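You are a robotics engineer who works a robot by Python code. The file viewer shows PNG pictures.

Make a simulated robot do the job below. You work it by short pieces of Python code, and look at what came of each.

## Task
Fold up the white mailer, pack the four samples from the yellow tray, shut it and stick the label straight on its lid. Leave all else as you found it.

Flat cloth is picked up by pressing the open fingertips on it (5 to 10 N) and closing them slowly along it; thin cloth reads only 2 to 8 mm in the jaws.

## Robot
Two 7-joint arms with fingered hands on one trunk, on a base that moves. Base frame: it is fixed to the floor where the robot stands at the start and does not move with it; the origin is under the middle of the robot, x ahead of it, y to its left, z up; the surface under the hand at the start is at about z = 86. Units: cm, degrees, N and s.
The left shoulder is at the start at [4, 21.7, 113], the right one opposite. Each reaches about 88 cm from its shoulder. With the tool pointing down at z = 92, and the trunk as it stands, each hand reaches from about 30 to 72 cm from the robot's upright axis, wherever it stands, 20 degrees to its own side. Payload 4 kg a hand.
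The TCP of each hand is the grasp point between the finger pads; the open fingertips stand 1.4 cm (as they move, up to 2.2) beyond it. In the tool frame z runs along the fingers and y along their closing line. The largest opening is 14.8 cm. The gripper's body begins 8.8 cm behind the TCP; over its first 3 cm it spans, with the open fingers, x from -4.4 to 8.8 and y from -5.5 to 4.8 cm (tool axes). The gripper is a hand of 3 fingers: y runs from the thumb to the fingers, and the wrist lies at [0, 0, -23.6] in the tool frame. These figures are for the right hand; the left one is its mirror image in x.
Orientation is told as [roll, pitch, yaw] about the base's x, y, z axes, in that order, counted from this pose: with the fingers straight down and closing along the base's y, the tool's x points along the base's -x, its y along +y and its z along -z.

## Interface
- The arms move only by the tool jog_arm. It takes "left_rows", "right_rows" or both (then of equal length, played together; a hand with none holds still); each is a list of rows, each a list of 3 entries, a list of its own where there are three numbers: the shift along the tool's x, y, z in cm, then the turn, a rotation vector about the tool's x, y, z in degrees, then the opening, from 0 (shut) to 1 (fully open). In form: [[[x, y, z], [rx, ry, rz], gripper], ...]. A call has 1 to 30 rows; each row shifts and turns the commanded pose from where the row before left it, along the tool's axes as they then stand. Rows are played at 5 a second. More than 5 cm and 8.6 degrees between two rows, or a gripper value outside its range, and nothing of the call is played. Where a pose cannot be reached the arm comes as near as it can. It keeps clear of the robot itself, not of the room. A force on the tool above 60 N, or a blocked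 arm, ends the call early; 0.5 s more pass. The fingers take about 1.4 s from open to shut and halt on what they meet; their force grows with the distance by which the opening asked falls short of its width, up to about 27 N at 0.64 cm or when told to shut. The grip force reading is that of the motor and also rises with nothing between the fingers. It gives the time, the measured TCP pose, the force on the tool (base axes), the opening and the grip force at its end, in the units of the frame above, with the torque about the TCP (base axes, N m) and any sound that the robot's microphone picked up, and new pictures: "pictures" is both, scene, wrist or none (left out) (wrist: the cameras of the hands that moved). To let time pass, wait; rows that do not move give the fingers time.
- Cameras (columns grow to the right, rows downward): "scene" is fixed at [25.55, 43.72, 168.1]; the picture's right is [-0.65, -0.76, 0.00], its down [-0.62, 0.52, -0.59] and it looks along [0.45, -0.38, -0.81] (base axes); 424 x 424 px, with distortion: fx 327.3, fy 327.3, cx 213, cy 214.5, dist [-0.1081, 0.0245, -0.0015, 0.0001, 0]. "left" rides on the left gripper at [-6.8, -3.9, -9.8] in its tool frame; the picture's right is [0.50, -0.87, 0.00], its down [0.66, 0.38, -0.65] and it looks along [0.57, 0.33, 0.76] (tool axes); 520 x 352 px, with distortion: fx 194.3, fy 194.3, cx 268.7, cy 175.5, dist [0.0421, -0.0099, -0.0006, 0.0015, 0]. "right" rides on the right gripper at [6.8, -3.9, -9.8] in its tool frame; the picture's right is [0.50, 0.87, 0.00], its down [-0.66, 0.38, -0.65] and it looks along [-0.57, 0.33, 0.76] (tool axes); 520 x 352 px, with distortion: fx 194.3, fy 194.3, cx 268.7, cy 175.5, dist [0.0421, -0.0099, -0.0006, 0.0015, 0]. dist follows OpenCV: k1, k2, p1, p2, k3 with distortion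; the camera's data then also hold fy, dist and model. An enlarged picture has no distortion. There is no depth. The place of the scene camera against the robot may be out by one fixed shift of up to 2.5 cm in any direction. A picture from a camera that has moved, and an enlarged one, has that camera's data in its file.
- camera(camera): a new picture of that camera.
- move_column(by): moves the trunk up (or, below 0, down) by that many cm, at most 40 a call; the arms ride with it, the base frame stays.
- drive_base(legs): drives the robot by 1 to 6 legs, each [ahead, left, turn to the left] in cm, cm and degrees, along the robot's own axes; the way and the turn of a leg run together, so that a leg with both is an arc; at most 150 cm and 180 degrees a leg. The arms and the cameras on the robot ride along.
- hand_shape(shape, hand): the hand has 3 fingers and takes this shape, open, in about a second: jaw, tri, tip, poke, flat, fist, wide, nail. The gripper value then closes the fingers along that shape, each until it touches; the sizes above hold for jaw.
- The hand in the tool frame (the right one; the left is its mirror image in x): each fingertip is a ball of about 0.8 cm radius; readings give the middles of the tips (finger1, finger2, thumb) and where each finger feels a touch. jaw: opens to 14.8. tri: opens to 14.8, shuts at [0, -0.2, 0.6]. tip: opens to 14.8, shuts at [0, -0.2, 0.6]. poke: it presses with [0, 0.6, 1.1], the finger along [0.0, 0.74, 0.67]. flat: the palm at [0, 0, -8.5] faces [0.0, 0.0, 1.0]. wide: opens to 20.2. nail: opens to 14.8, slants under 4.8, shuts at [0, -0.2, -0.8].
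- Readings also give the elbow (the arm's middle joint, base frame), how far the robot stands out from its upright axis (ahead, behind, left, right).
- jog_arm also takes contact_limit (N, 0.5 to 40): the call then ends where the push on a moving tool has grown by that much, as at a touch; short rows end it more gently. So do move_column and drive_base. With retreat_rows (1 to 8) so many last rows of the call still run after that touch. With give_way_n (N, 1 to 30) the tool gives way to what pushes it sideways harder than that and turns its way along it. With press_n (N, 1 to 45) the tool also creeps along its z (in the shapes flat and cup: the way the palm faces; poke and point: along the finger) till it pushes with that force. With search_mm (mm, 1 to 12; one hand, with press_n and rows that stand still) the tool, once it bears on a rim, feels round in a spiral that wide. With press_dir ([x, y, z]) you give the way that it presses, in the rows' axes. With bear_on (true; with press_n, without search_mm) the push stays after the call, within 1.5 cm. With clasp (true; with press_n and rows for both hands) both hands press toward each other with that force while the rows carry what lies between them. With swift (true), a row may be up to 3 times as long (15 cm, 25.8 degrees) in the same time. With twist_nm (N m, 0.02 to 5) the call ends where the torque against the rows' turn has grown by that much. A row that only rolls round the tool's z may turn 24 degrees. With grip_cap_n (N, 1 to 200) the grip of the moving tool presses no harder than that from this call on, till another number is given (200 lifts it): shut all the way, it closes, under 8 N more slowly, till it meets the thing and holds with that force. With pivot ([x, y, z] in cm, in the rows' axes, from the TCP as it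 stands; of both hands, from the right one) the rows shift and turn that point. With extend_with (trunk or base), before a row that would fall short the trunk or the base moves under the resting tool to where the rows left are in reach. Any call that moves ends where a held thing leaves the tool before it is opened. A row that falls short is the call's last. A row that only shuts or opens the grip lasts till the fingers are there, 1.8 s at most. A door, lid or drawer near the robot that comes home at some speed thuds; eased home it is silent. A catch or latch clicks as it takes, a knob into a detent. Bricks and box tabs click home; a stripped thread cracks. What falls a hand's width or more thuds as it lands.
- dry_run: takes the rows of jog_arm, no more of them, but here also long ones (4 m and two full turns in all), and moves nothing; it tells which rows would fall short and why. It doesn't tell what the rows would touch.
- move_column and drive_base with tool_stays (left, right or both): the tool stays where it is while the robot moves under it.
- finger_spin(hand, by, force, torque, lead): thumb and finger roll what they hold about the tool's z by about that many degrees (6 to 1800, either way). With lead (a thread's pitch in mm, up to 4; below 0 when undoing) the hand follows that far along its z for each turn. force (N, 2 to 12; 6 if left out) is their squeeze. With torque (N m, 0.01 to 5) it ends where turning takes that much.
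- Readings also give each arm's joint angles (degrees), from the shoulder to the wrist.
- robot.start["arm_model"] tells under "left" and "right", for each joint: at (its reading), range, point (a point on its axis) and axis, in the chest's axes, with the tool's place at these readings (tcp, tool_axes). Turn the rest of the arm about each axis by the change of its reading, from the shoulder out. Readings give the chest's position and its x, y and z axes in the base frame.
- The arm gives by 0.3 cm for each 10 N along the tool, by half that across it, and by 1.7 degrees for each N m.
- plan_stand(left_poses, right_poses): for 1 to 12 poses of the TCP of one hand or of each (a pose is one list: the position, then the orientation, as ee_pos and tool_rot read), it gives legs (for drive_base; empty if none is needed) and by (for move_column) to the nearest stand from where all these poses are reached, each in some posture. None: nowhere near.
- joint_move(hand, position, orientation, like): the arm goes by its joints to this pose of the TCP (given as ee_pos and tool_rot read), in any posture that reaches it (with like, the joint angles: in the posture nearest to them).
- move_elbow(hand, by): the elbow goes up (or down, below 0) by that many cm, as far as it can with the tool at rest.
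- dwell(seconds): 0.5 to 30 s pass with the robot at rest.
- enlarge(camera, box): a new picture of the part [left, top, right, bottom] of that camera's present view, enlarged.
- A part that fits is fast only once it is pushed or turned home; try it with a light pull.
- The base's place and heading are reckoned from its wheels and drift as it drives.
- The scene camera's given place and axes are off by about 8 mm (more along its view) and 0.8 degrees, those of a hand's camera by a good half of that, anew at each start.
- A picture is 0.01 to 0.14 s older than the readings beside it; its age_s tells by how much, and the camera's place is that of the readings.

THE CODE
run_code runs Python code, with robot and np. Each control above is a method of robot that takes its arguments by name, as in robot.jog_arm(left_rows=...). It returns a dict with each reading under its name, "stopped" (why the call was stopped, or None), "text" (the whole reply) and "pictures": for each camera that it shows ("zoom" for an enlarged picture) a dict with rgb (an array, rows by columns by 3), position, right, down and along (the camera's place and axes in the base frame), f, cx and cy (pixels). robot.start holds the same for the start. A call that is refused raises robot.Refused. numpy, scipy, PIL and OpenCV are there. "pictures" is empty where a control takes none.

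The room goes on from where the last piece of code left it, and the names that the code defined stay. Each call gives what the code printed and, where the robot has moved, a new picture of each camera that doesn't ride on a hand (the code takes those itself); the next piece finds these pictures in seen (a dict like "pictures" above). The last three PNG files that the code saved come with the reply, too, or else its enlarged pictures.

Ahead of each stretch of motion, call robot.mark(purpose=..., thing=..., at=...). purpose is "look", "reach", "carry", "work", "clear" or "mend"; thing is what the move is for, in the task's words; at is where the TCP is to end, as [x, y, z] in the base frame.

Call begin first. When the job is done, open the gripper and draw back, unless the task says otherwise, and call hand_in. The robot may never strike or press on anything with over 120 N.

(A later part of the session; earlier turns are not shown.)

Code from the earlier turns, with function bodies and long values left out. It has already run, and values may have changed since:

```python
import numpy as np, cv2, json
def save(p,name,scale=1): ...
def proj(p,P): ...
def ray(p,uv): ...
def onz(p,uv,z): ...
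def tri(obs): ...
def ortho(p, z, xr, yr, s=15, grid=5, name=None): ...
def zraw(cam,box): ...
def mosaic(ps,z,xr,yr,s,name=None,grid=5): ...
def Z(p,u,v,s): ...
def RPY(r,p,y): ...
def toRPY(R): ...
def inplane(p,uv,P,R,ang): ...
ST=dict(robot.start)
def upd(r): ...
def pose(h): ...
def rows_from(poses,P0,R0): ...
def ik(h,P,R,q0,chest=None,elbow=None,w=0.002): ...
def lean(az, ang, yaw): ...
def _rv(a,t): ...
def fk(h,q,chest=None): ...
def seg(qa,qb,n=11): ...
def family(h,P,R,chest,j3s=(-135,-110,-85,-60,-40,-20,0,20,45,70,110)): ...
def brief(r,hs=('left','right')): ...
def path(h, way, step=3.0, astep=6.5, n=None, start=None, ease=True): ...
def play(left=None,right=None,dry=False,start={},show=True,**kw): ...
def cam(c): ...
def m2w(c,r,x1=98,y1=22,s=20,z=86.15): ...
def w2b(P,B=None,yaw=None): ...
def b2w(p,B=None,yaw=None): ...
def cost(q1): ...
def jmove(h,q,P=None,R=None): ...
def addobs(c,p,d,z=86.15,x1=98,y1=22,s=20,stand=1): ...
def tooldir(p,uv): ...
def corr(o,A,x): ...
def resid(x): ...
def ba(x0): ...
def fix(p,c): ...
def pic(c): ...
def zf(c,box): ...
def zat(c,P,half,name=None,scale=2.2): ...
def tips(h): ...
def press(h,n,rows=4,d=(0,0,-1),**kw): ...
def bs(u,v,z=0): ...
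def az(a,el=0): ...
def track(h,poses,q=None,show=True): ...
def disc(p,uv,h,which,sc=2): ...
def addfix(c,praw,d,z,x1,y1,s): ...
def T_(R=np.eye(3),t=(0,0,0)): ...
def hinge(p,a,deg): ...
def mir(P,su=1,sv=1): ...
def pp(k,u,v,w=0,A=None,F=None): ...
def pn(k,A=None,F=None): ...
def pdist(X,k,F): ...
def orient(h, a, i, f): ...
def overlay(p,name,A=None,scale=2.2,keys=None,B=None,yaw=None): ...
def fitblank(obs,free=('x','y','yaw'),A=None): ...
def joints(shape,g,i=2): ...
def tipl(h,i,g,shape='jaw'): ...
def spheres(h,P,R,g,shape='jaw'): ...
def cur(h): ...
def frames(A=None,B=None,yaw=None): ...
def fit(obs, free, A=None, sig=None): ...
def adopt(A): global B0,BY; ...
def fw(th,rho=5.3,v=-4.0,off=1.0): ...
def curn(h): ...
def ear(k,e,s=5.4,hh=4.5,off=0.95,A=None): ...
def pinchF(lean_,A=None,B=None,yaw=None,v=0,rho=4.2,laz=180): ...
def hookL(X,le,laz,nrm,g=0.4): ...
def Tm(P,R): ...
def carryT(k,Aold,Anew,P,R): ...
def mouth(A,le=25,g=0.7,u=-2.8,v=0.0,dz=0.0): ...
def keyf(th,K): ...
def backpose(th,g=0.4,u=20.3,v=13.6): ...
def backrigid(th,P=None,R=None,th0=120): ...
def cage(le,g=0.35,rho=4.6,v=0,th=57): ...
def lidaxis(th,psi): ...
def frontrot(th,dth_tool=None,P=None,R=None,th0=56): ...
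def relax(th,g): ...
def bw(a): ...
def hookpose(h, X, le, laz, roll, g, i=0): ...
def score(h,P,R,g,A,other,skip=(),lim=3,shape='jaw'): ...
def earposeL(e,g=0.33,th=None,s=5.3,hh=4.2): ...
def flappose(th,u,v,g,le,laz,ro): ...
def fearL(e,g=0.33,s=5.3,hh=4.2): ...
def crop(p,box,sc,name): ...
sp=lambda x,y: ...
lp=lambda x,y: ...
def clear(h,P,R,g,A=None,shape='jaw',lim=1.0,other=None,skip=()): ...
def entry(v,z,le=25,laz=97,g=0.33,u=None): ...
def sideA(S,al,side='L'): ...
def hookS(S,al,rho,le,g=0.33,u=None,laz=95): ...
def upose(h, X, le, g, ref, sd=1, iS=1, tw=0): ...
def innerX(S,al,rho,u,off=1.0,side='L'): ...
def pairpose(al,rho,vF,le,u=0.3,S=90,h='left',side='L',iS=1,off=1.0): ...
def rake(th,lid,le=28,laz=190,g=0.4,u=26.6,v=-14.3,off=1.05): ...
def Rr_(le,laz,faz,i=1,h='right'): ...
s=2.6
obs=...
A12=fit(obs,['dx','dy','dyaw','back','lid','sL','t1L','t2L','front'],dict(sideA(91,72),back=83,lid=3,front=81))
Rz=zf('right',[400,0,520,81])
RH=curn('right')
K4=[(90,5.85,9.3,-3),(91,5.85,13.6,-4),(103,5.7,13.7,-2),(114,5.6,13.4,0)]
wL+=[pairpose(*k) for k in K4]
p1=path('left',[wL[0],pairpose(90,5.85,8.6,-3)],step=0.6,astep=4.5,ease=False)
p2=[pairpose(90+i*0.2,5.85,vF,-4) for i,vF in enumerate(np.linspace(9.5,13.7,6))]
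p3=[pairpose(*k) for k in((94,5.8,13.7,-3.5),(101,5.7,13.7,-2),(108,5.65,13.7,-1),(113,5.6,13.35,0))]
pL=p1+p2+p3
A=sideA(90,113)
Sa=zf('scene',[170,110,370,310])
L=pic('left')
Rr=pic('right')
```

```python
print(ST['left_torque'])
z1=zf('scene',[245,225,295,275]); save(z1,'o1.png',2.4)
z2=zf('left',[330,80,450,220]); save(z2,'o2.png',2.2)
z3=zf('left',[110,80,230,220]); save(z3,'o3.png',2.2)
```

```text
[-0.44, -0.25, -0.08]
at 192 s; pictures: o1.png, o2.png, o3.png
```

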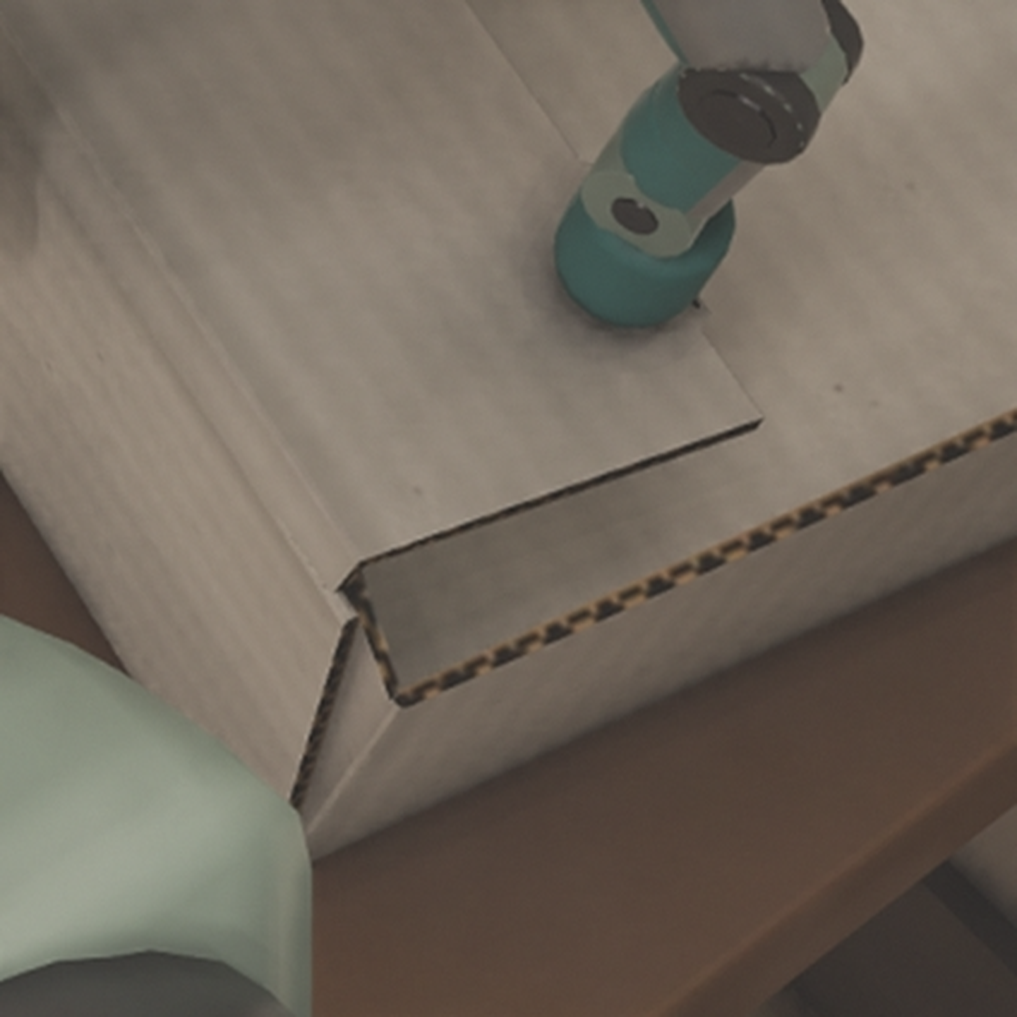

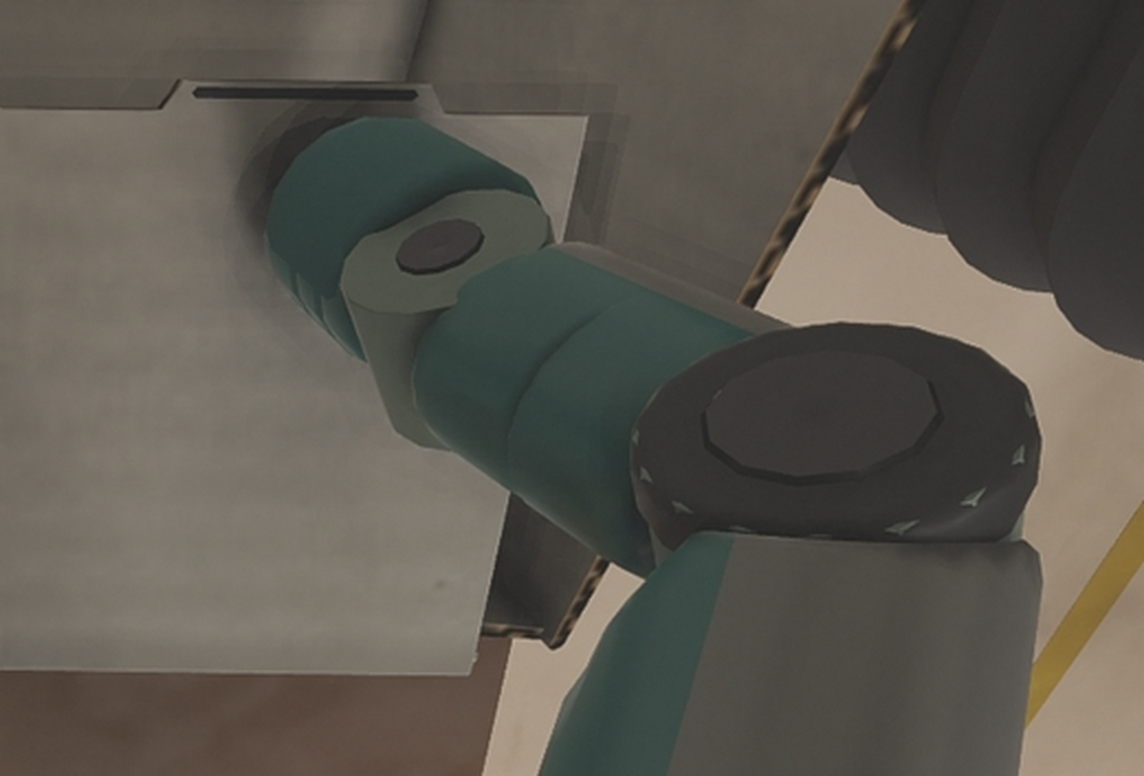

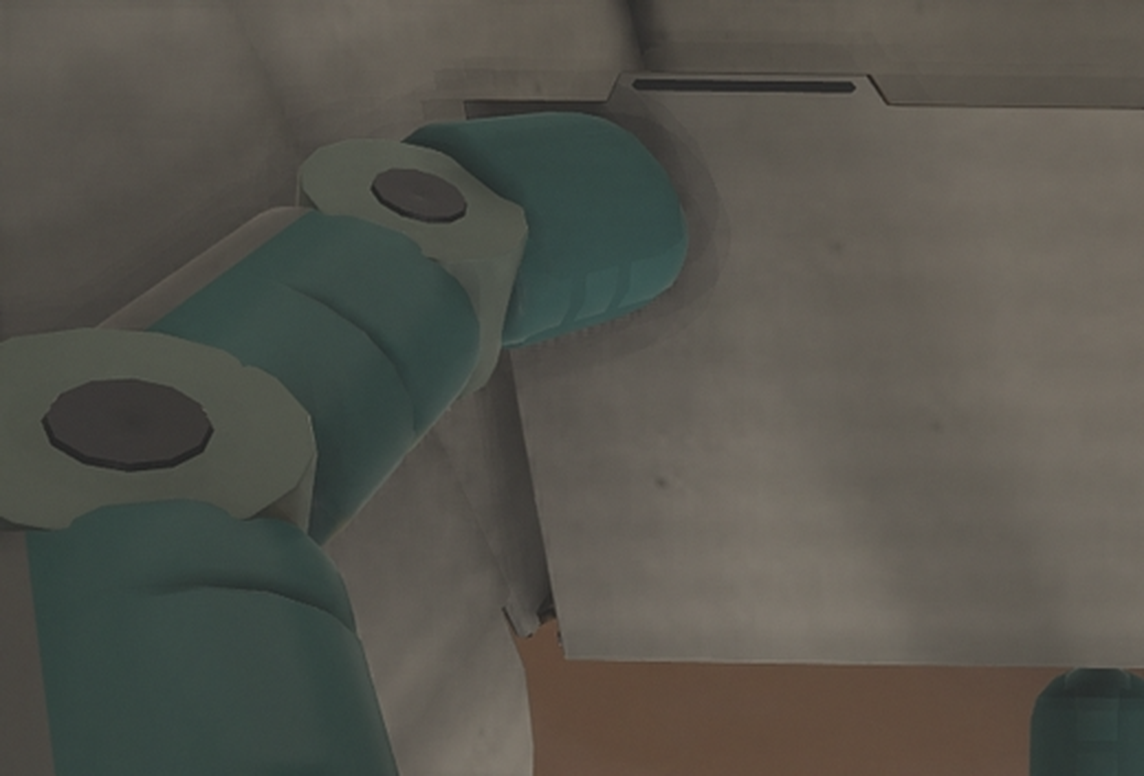

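```python
s=2.6; e=((-14.8,-11.67),(-14.8,11.67))
obs=[(Sa,s,'base',(4.06,-11.25),(711,544)),(Sa,s,'base',(-4.06,-11.25),(795,646)),(Sa,s,'iR',(7.1,-26.65),(886,421)),(Sa,s,'iR',(-7.1,-26.65),(1044,586)),(Sa,s,'beR',(13.03,-18.82),(792,394)),(Sa,s,'dR',(27.02,-16.95),(826,218)),
(L,2.2,'iL',(-7.1,26.65),(862,222)),(z1,2.4,'iL',(-7.1,26.65),(762,427)),(z1,2.4,'sL',(-7.8,19.1),(356,618)),(z1,2.4,'front',(-14.8,11.67),(402,697)),(z1,2.4,'base',(-7.8,11.8),(306,855)),
(Rr,2.2,'iR',(7.1,-26.65),(208,83)),(Rr,2.2,'beR',(13.03,-18.82),(410,176)),(Sa,s,'front',(-14.8,-11.67),(895,645)),(L,2.2,'front',e,(1000,175)),(z2,2.2,'front',(-14.8,11.67),(552,640))]
A13=fit(obs,['dx','dy','dyaw','back','lid','sL','t1L','t2L','front'],dict(sL=91,t1L=35,t2L=70,front=82))
adopt(A13); LH=curn('left')
def pushF(th,v=6.5,le=62,laz=205,g=0.15,rho=5.2,off=1.15):
    R=Rr_(le,laz,20); return pp('front',-7.8-rho,v,-off,dict(front=th))-R@tipl('right',1,g),R,g
for v in(3,6.5):
  for le,laz in((55,200),(62,205),(62,220)):
    w=pushF(90,v,le,laz); q,er=ik('right',w[0],w[1],[0,17,-46,128,121,95,80],w=0.004)
    print(v,le,laz,w[0].round(1),(w[0]-23.6*w[1][:,2]).round(0),q.round(0),fk('right',q)[2][3].round(0),round(er,1),clear('right',*w,dict(front=90),lim=2,other=LH))
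```

```text
{'dx': (-0.06, 0.0), 'dy': (-0.21, 0.0), 'dyaw': (-0.26, 0.1), 'back': (83.61, 1.1), 'lid': (4.71, 1.8), 'sL': (90.38, 0.9), 't1L': (29.43, 14.0), 't2L': (75.83, 13.6), 'front': (79.44, 0.6)} max err 0.38
B0 [52.53 -5.86 86.18] yaw -13.6
3 55 200 [43.  -1.1 90.1] [ 24.  -3. 104.] [-10.   6. -32. 127. 140.  75. 120.] [  0. -15.  94.] 0.0 {'f1-front': 0.1, 'tip1-front': 0.1, 'f2-front': 1.5, 'tip2-front': 1.0, 'f1-iL': 1.7, 'tip1-iL': 1.8}
3 62 205 [43.2 -0.8 89.9] [ 23.  -5. 101.] [-14.   5. -27. 124. 151.  56. 128.] [ -3. -15.  95.] 0.0 {'f1-front': 0.2, 'tip1-front': 0.1, 'f2-front': 1.4, 'tip2-front': 0.9, 'f1-iL': 1.9, 'tip1-iL': 1.8, 'f2-table': 1.5, 'tip2-table': 1.8}
3 62 220 [43.  -0.4 90.3] [ 24. -10. 101.] [ -3.  26. -39. 125. 164.  54. 165.] [  3. -27.  97.] 0.0 {'f1-front': -0.2, 'tip1-front': 0.1, 'tip2-front': 1.5, 'f1-iL': 2.0, 'tip1-iL': 1.8, 'f2-table': 1.1, 'tip2-table': 1.6}
6.5 55 200 [43.9  2.3 90.1] [ 25.   0. 104.] [ -8.   2. -36. 123. 135.  76. 121.] [  2. -13.  94.] 0.0 {'f1-front': 0.1, 'tip1-front': 0.1, 'f2-front': 1.5, 'tip2-front': 1.0, 'f1-iL': 1.0, 'tip1-iL': 1.3}
6.5 62 205 [44.   2.5 89.9] [ 24.  -2. 101.] [-13.   2. -31. 121. 146.  57. 130.] [ -1. -12.  94.] 0.0 {'f1-front': 0.2, 'tip1-front': 0.1, 'f2-front': 1.4, 'tip2-front': 0.9, 'f1-iL': 1.1, 'tip1-iL': 1.3, 'f2-table': 1.4, 'tip2-table': 1.8}
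6.5 62 220 [43.8  3.  90.3] [ 25.  -6. 101.] [ -5.  16. -36. 123. 164.  56. 155.] [  3. -22.  95.] 0.0 {'f1-front': -0.2, 'tip1-front': 0.1, 'tip2-front': 1.5, 'f1-iL': 0.8, 'tip1-iL': 1.3, 'f2-table': 0.9, 'tip2-table': 1.6, 'f1-hand': 1.6}
at 192 s; pictures: none, as the robot has not moved
```

```python
P0,R0=pose('right')
def pushF(th,v=5.5,le=52,laz=203,g=0.15,rho=5.3,off=1.15):
    R=Rr_(le,laz,20); return pp('front',-7.8-rho,v,-off,dict(front=th))-R@tipl('right',1,g),R,g
Pp,Rp,gp=pushF(79.4,off=2.0)
wR=[(P0+bw([1.8,0,0.8]),R0,0.4),(P0+bw([2.6,0,3.6]),R0,0.4),(P0+bw([-0.5,0.3,4.8]),Rr_(33,200,2),0.38),(bs(-9,-8,16),Rr_(45,203,12),0.25),(Pp+bw([-1.2,-2.5,3.5]),Rp,0.17),(Pp,Rp,gp)]
pR=path('right',wR,step=2.8)
for w in pR: print(w2b(w[0]).round(1),round(w[2],2),clear('right',*w,dict(back=80,lid=0),lim=1.0,other=LH))
pR2=path('right',[pushF(90)],step=0.5,start=pR[-1]); print(clear('right',*pR2[-1],dict(front=90),lim=1.5,other=LH))
o=track('right',pR+pR2); print(len(pR),len(pR2))
d=play(right=pR+pR2,dry=True)
```

```text
[  7.5 -13.1  17.6] 0.4 {'f1-dR': -0.8, 'tip1-dR': -0.8}
[  8.2 -13.1  18.7] 0.4 {'f1-dR': 0.3, 'tip1-dR': -0.5}
[  8.6 -13.1  20.5] 0.4 {'tip1-dR': 1.0}
[  7.6 -13.1  21.5] 0.39 {}
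[  5.3 -12.8  21.9] 0.38 {}
[  3.1 -12.4  21.7] 0.36 {}
[  0.5 -11.9  21.1] 0.34 {}
[ -2.3 -11.3  20.1] 0.32 {}
[ -5.1 -10.4  18.8] 0.3 {}
[-7.4 -9.3 17.4] 0.27 {}
[-8.9 -7.9 16. ] 0.25 {}
[-10.   -6.1  14.6] 0.23 {}
[-11.  -4.  13.] 0.22 {}
[-11.9  -2.   11.4] 0.2 {}
[-12.6  -0.2   9.9] 0.19 {}
[-13.1   1.3   8.5] 0.18 {}
[-13.4   2.4   7.2] 0.17 {}
[-13.3   3.3   6. ] 0.16 {}
[-12.8   4.2   4.8] 0.16 {}
[-12.2   4.9   3.7] 0.15 {'f1-front': 0.6, 'tip1-front': 0.9}
{'f1-front': 0.0, 'tip1-front': 0.1, 'tip2-front': 1.2, 'f1-iL': 0.9, 'tip1-iL': 1.1}
    [ 35.  10.  -1. 110. 134. 154.  74.] 0.0 [ 27. -22. 103.]
    [ 31.  19.  -9. 131. 135. 164.  81.] 0.0 [ 23. -27. 103.]
    [ -2.  -1. -15. 144. 139. 117.  91.] 1.56 [  6. -12.  94.]
    [-16.  -6. -25. 130. 143.  78. 105.] 0.0 [-3. -8. 95.]
    [-12.  -7. -24. 126. 144.  77. 105.] 0.0 [-0. -7. 95.]
20 6
right hand would fall short: row 10, 11, 12, 13 (row 10: joint 4 at its end (1 is at the shoulder); short by 2.7 cm and 2.0 degrees; another posture of the arm reaches the last pose; with extend_with the robot looks for a place from which the rows are in reach)
right fingertips at the last pose, as now bent (base frame): [[42.6, 4.7, 88.6], [46.4, 1.6, 92.8], [43.3, -1.6, 88.1]]
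at 192 s; pictures: scene
```

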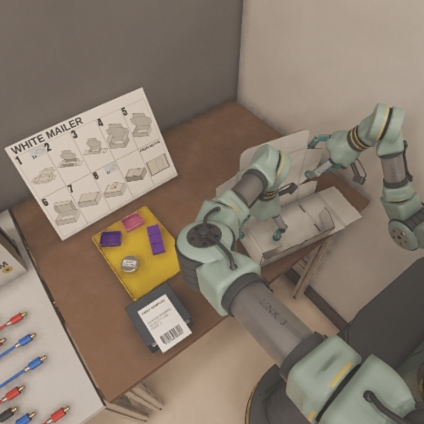

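```python
def pushF(th,v=5.0,le=50,laz=210,g=0.15,rho=5.3,off=1.2):
    R=Rr_(le,laz,22); return pp('front',-7.8-rho,v,-off,dict(front=th))-R@tipl('right',1,g),R,g
Pp,Rp,gp=pushF(79.4,off=2.0)
wR=[(P0+bw([1.8,0,0.8]),R0,0.4),(P0+bw([2.6,0,3.6]),R0,0.4),(P0+bw([-0.5,0.3,4.4]),Rr_(35,200,2),0.36),(bs(-1.5,-10,16),Rr_(44,203,10),0.25),(bs(-8.5,-4.5,10.4),Rr_(48,208,18),0.17),(Pp+bw([-0.5,-2.8,3.2]),Rp,0.15),(Pp,Rp,gp)]
pR=path('right',wR,step=2.7)
for w in pR: print(w2b(w[0]).round(1),round(w[2],2),clear('right',*w,dict(back=80,lid=0),lim=1.2,other=LH))
pR2=path('right',[pushF(90)],step=0.5,start=pR[-1]); print(clear('right',*pR2[-1],dict(front=90),lim=1.5,other=LH))
o=track('right',pR+pR2); print(len(pR),len(pR2))
d=play(right=pR+pR2,dry=True)
```

```text
[  7.5 -13.1  17.6] 0.4 {'f1-dR': -0.8, 'tip1-dR': -0.8}
[  8.2 -13.1  18.7] 0.4 {'f1-dR': 0.3, 'tip1-dR': -0.5}
[  8.6 -13.1  20.5] 0.4 {'tip1-dR': 1.0}
[  7.6 -13.1  21.2] 0.38 {}
[  5.2 -12.8  21.5] 0.36 {}
[  3.4 -12.3  20.8] 0.33 {}
[  1.5 -11.5  19.1] 0.3 {}
[ -0.4 -10.5  17. ] 0.27 {}
[-2.4 -9.3 15.3] 0.24 {}
[-4.4 -8.  13.6] 0.22 {}
[-6.3 -6.5 12.1] 0.2 {}
[-8.  -4.9 10.7] 0.18 {}
[-9.6 -3.2  9.6] 0.17 {'f2-front': 0.7, 'tip2-front': 0.5}
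[-11.   -1.4   8.8] 0.16 {'tip2-front': 0.8}
[-12.1   0.2   7.9] 0.15 {}
[-12.7   1.5   7.1] 0.15 {}
[-12.9   2.6   6.1] 0.15 {'tip1-front': 1.2}
[-12.7   3.6   4.9] 0.15 {'f1-front': 0.9, 'tip1-front': 1.1}
[-12.3   4.5   3.7] 0.15 {'f1-front': 0.4, 'tip1-front': 0.9}
{'f1-front': 0.0, 'tip1-front': 0.1, 'tip2-front': 1.4, 'f1-iL': 0.9, 'tip1-iL': 1.1}
    [ 35.  10.  -1. 110. 134. 154.  74.] 0.0 [ 27. -22. 103.]
    [ 26.   8.  -1. 130. 134. 153.  75.] 0.0 [ 22. -21.  99.]
    [ -7. -16.   1. 140. 152. 108.  73.] 0.0 [ 4. -4. 95.]
    [-18. -23.  -8. 129. 157.  79.  78.] 0.0 [-2.  2. 98.]
    [-15. -23.  -7. 128. 156.  81.  78.] 0.0 [-0.  1. 98.]
19 6
every row is in reach
right fingertips at the last pose, as now bent (base frame): [[42.1, 4.4, 89.0], [46.3, 1.1, 92.7], [43.0, -1.9, 87.9]]
at 192 s; pictures: scene
```

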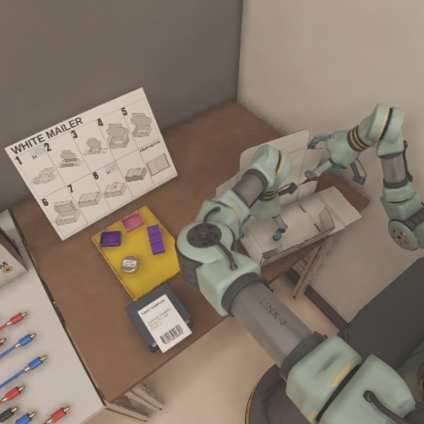

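```python
wR[4]=(bs(-8.7,-4.7,11.1),wR[4][1],0.17); wR[5]=(Pp+bw([-0.6,-2.8,3.6]),Rp,0.15)
pR=path('right',wR,step=2.7)
d=play(right=pR,dry=True)
if 'every row' in d['text']:
    robot.mark(purpose='mend',thing='white mailer (front ear caught under the inner wall)',at=Pp.round(1).tolist())
    r=play(right=pR); print(ST['left_ft_force'],ST['left_touch'])
    Sa=zf('scene',[170,110,370,310]); overlay(Sa,'o1.png',{},2.6)
    L=pic('left'); overlay(L,'o2.png',{},2.2)
    Rr=pic('right'); overlay(Rr,'o3.png',{},2.2)
```

```text
every row is in reach
right fingertips at the last pose, as now bent (base frame): [[40.4, 4.8, 88.6], [44.6, 1.5, 92.3], [41.4, -1.5, 87.5]]
t 197.3 stopped: None
  right [41.67, 1.36, 89.89] [38.8, -34.5, -38.1] F [-0.7, -0.1, -0.3] gap 2.37 grip 0.0 q [-10.1, 3.6, -28.7, 129.2, 150.3, 81.3, 114.4] elbow [0.03, -13.8, 94.48]
  > left_touch: [[-3.17, 2.13, 1.29], [2.98, 1.8, 0.57], [0.49, -4.66, 1.45]]
  > right joints allow a turn about the tool's z of: [0.0, -360.0]
  > stops so far: 1
[-0.3, 0.3, 14.2] [[-3.17, 2.13, 1.29], [2.98, 1.8, 0.57], [0.49, -4.66, 1.45]]
at 197 s; pictures: scene, o1.png, o2.png, o3.png
```

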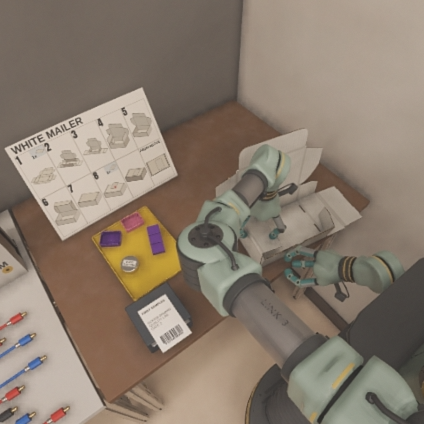

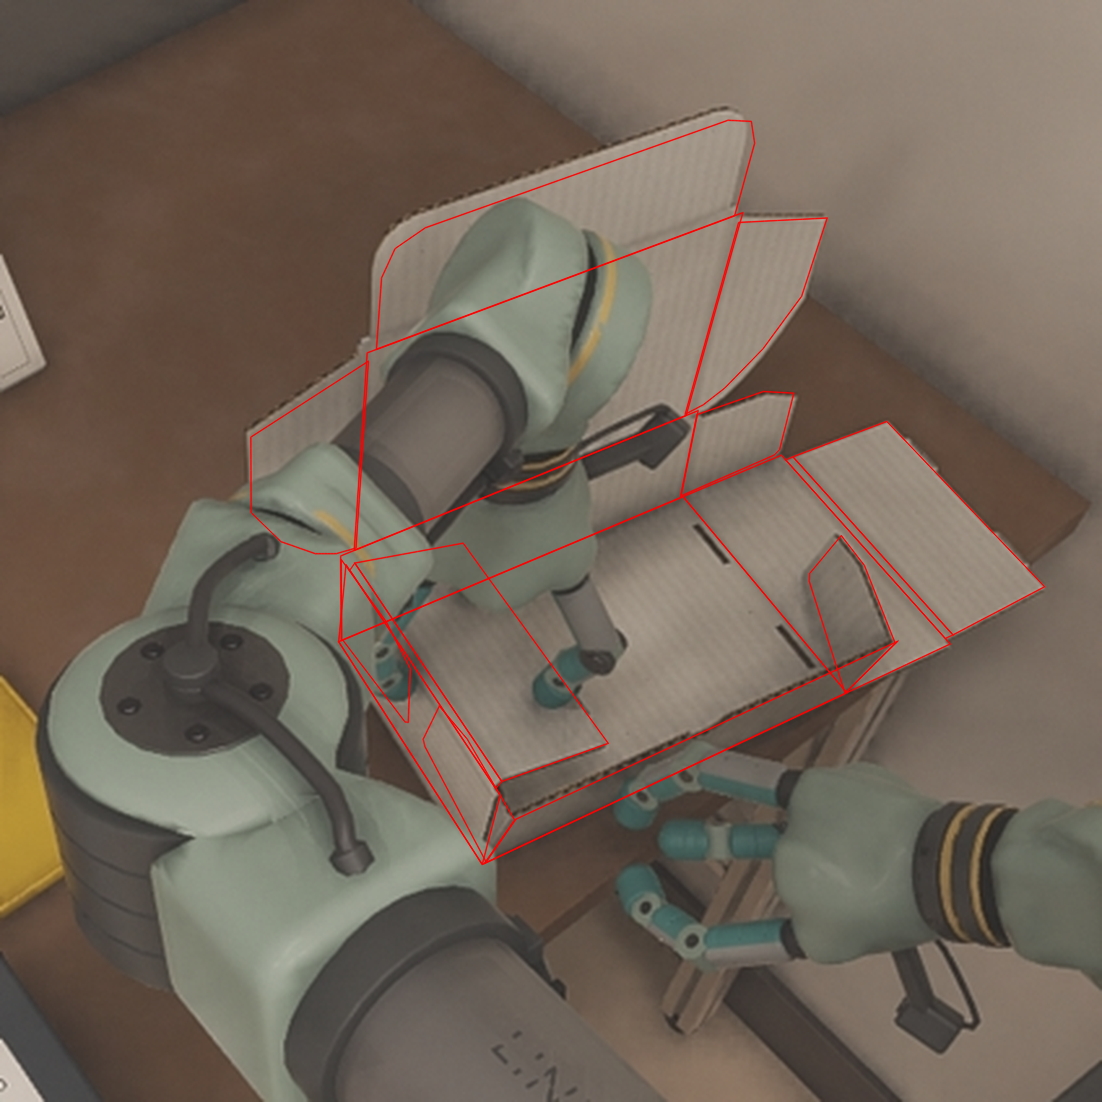

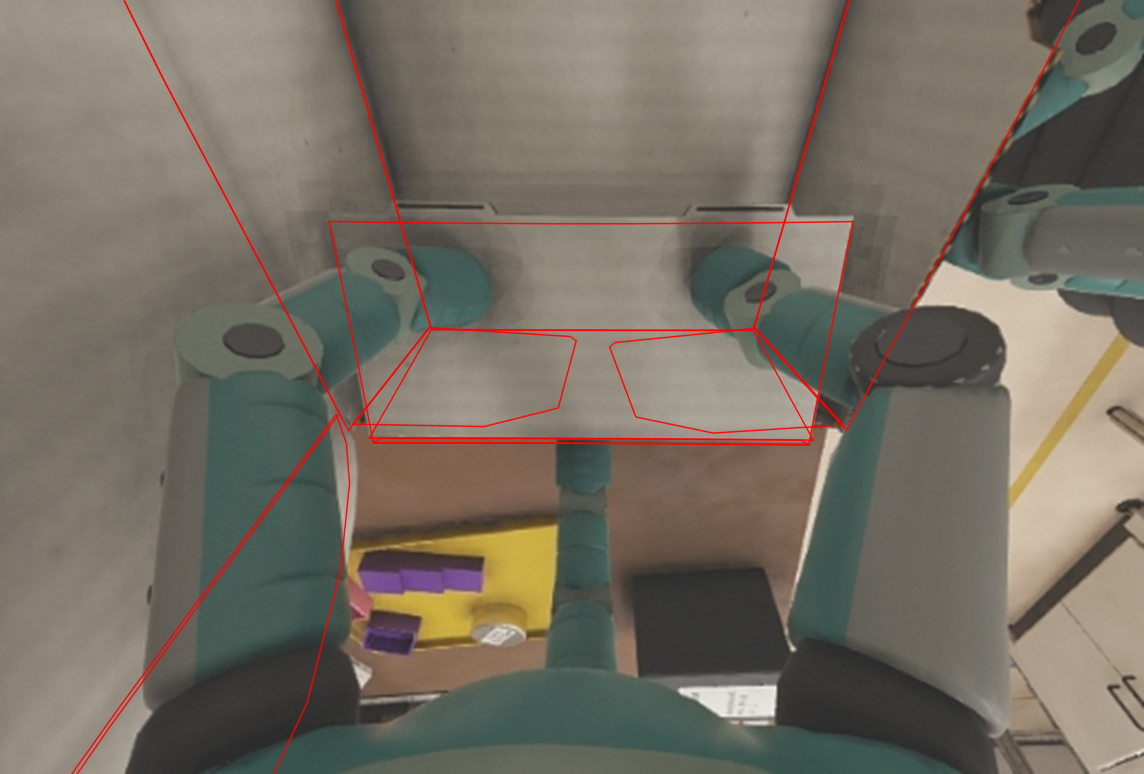

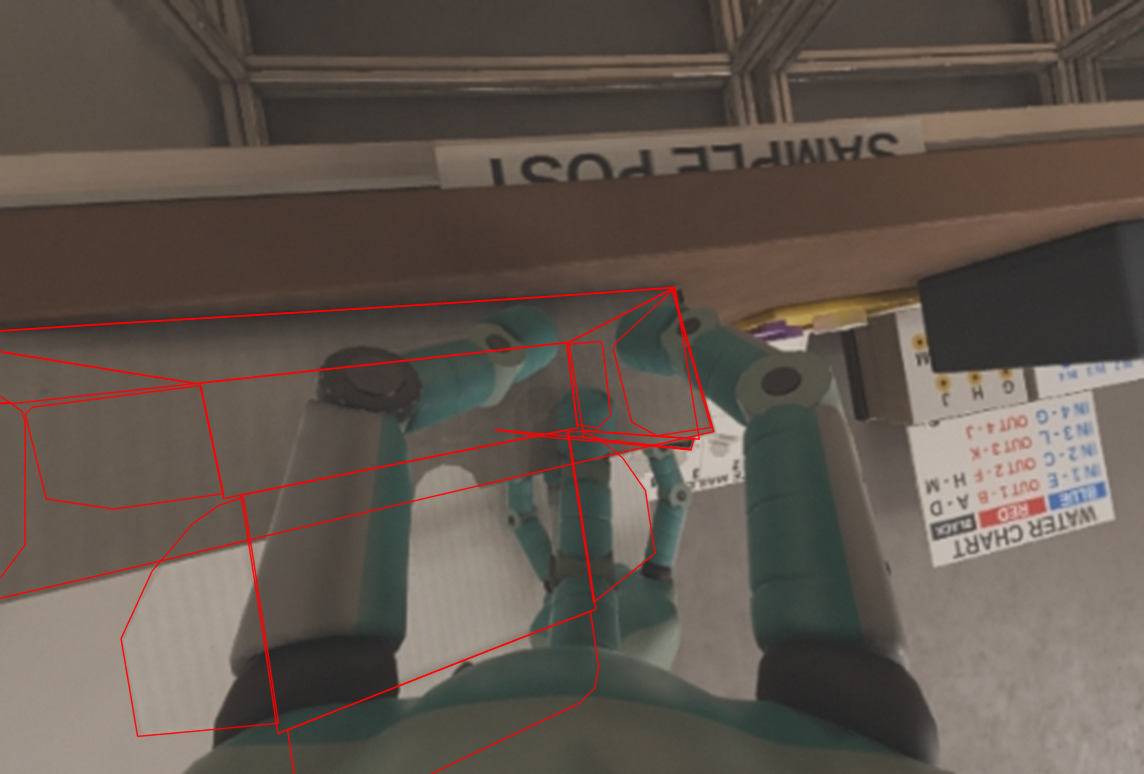

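```python
print(w2b(tips('left')).round(1),ST['left_finger_gap'])
pR2=path('right',[pushF(90)],step=0.45)
robot.mark(purpose='work',thing='white mailer (push the front wall square)',at=pR2[-1][0].round(1).tolist())
r=play(right=pR2,contact_limit=12); print(ST['left_ft_force'],ST['left_touch'],w2b(tips('left')).round(1))
A=dict(sideA(90,113),front=89)
Sa=zf('scene',[170,110,370,310]); overlay(Sa,'o1.png',A,2.6)
L=pic('left'); overlay(L,'o2.png',A,2.2)
z1=zf('scene',[245,225,295,275]); save(z1,'o3.png',2.4)
```

```text
[[ 3.3  6.   7.3]
 [ 0.2 12.3  7. ]
 [-3.6  6.   7.1]] 6.92
t 199.2 stopped: None
  right [43.11, 1.11, 90.35] [39.0, -34.5, -38.5] F [-4.8, 0.5, -0.4] gap 2.33 grip 0.1 q [-7.7, 3.2, -27.8, 127.9, 150.8, 82.5, 113.9] elbow [1.91, -13.59, 94.55]
  > left_touch: [[-3.18, 2.13, 1.32], [3.0, 1.81, 0.7], [0.51, -4.72, 1.39]]
  > right_touch: [-, [-3.43, 1.7, -0.22], -]
  > right joints allow a turn about the tool's z of: [0.0, -360.0]
  > stops so far: 1
[0.3, 0.2, 12.6] [[-3.18, 2.13, 1.32], [3.0, 1.81, 0.7], [0.51, -4.72, 1.39]] [[ 3.4  6.   7.2]
 [ 0.1 12.3  7. ]
 [-3.6  6.   7.1]]
at 199 s; pictures: scene, o1.png, o2.png, o3.png
```

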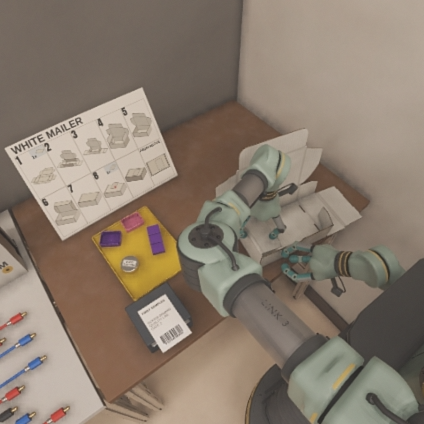

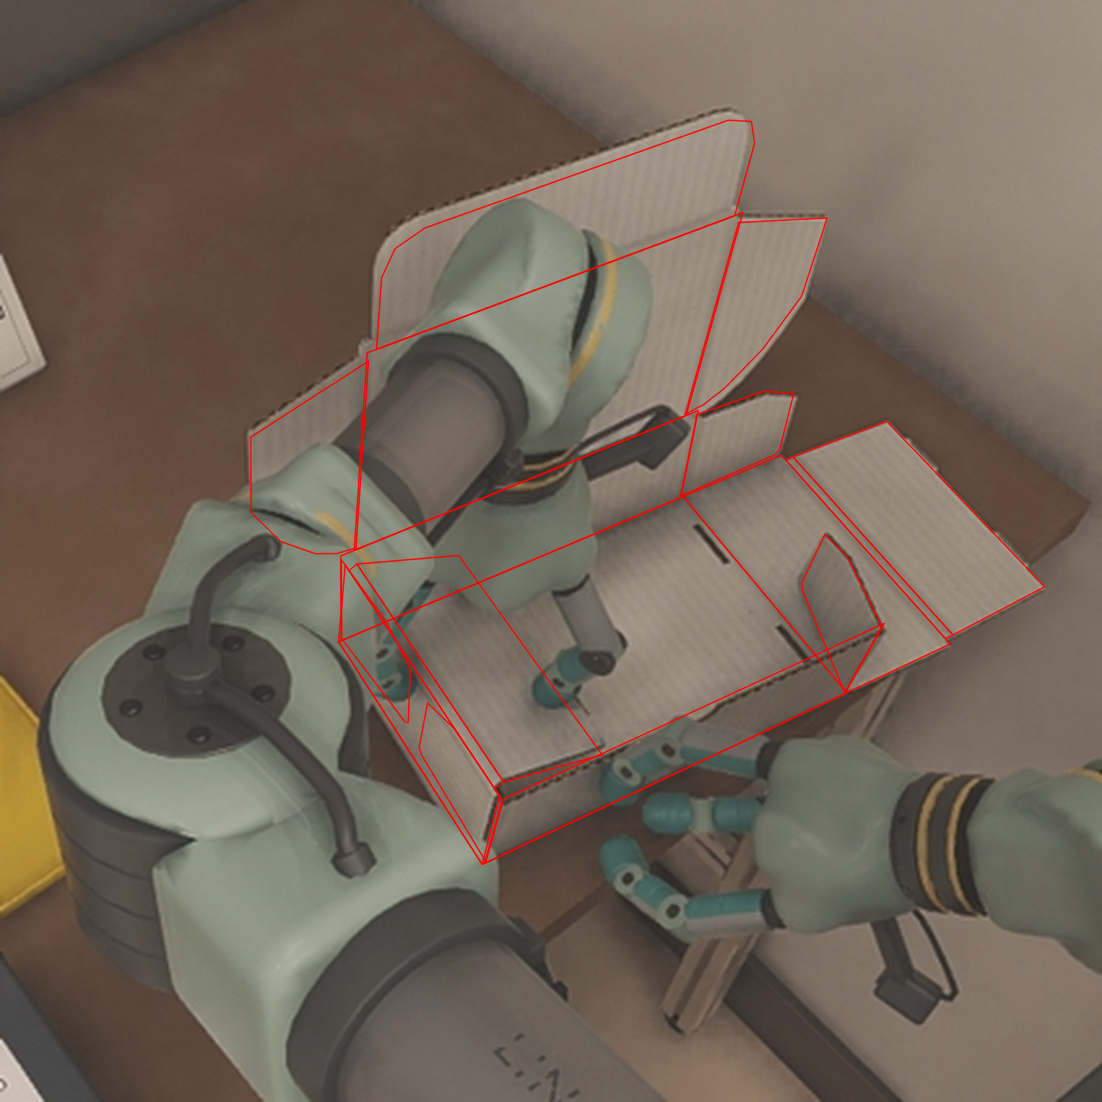

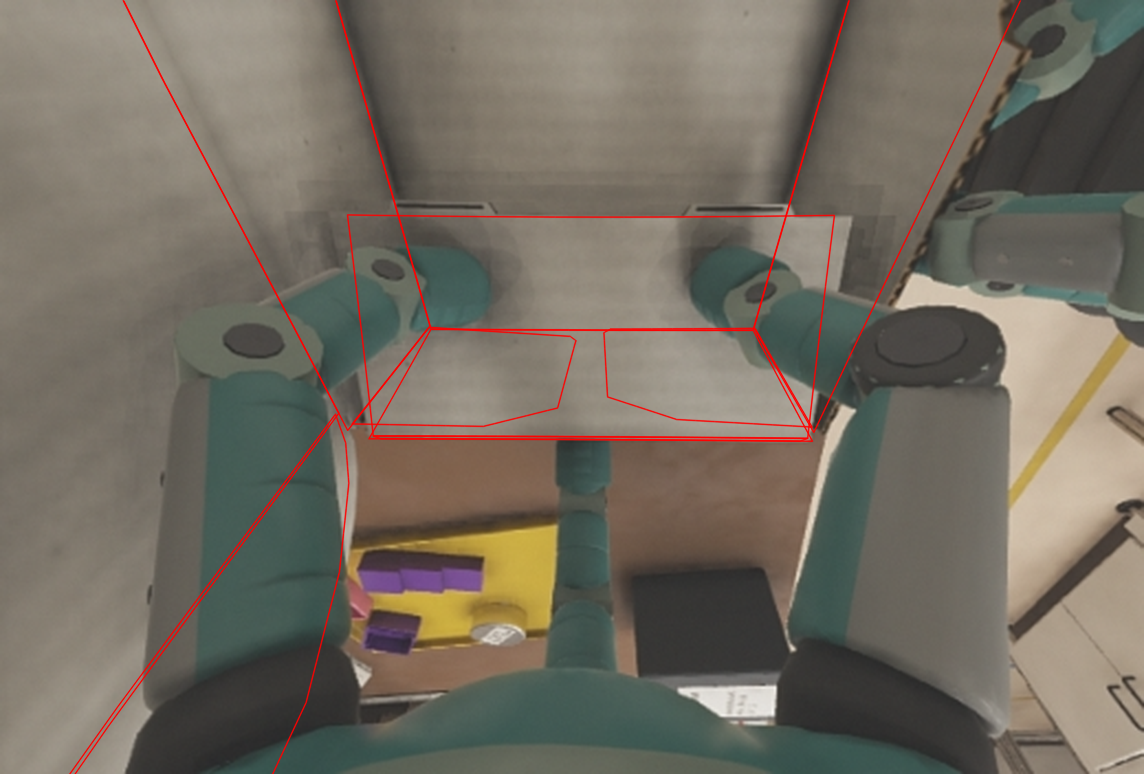

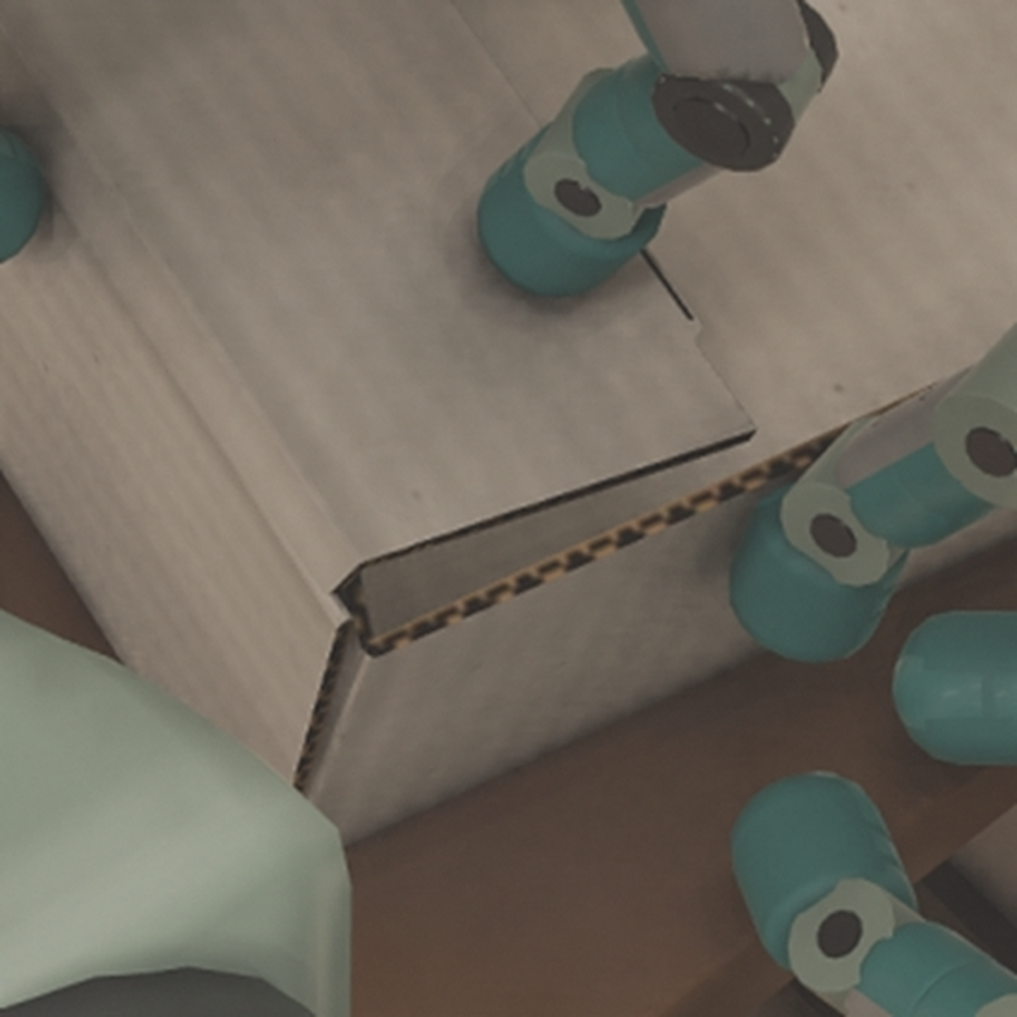

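```python
CL=pL[-1]   # left hand's commanded pose
print(w2b(CL[0]).round(2),CL[2],w2b(pose('left')[0]).round(2))
Pt,Rt,gt=upose('left',bs(0.1,6.85,8.45),0,0.56,'pair')
pL=path('left',[(CL[0]+bw([0,0.35,0.9]),CL[1],0.57),(Pt,Rt,0.57)],step=0.5,start=CL)
robot.mark(purpose='mend',thing='white mailer (free the ears under the left inner wall)',at=Pt.round(1).tolist())
r=play(left=pL,start={'left':CL[:2]}); print(ST['right_ft_force'],w2b(tips('left')).round(1)); CL=pL[-1]
A=dict(sideA(85,96),front=88)
Sa=zf('scene',[170,110,370,310]); overlay(Sa,'o1.png',A,2.6)
L=pic('left'); overlay(L,'o2.png',A,2.2)
z1=zf('scene',[245,225,295,275]); save(z1,'o3.png',2.4)
```

```text
[0.27 8.44 6.88] 0.5657450658310724 [0.18 8.16 7.59]
t 202.1 stopped: None
  left [54.53, 2.94, 95.2] [-0.4, -0.2, -73.3] F [0.3, -0.1, 0.9] gap 8.37 grip 0.0 q [78.3, 8.8, -93.6, 77.2, -130.3, 98.5, -118.4] elbow [44.26, 28.99, 123.3]
  > left_touch: [[-4.16, 2.82, 1.49], -, -]
  > right_touch: [-, [-3.41, 1.63, -0.16], -]
  > left joints allow a turn about the tool's z of: [60.0, -310.0]
  > stops so far: 1
[-1.2, -0.6, 0.7] [[ 4.1  6.5  8.5]
 [-0.1 14.   8.3]
 [-4.5  6.5  8.6]]
at 202 s; pictures: scene, o1.png, o2.png, o3.png
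```

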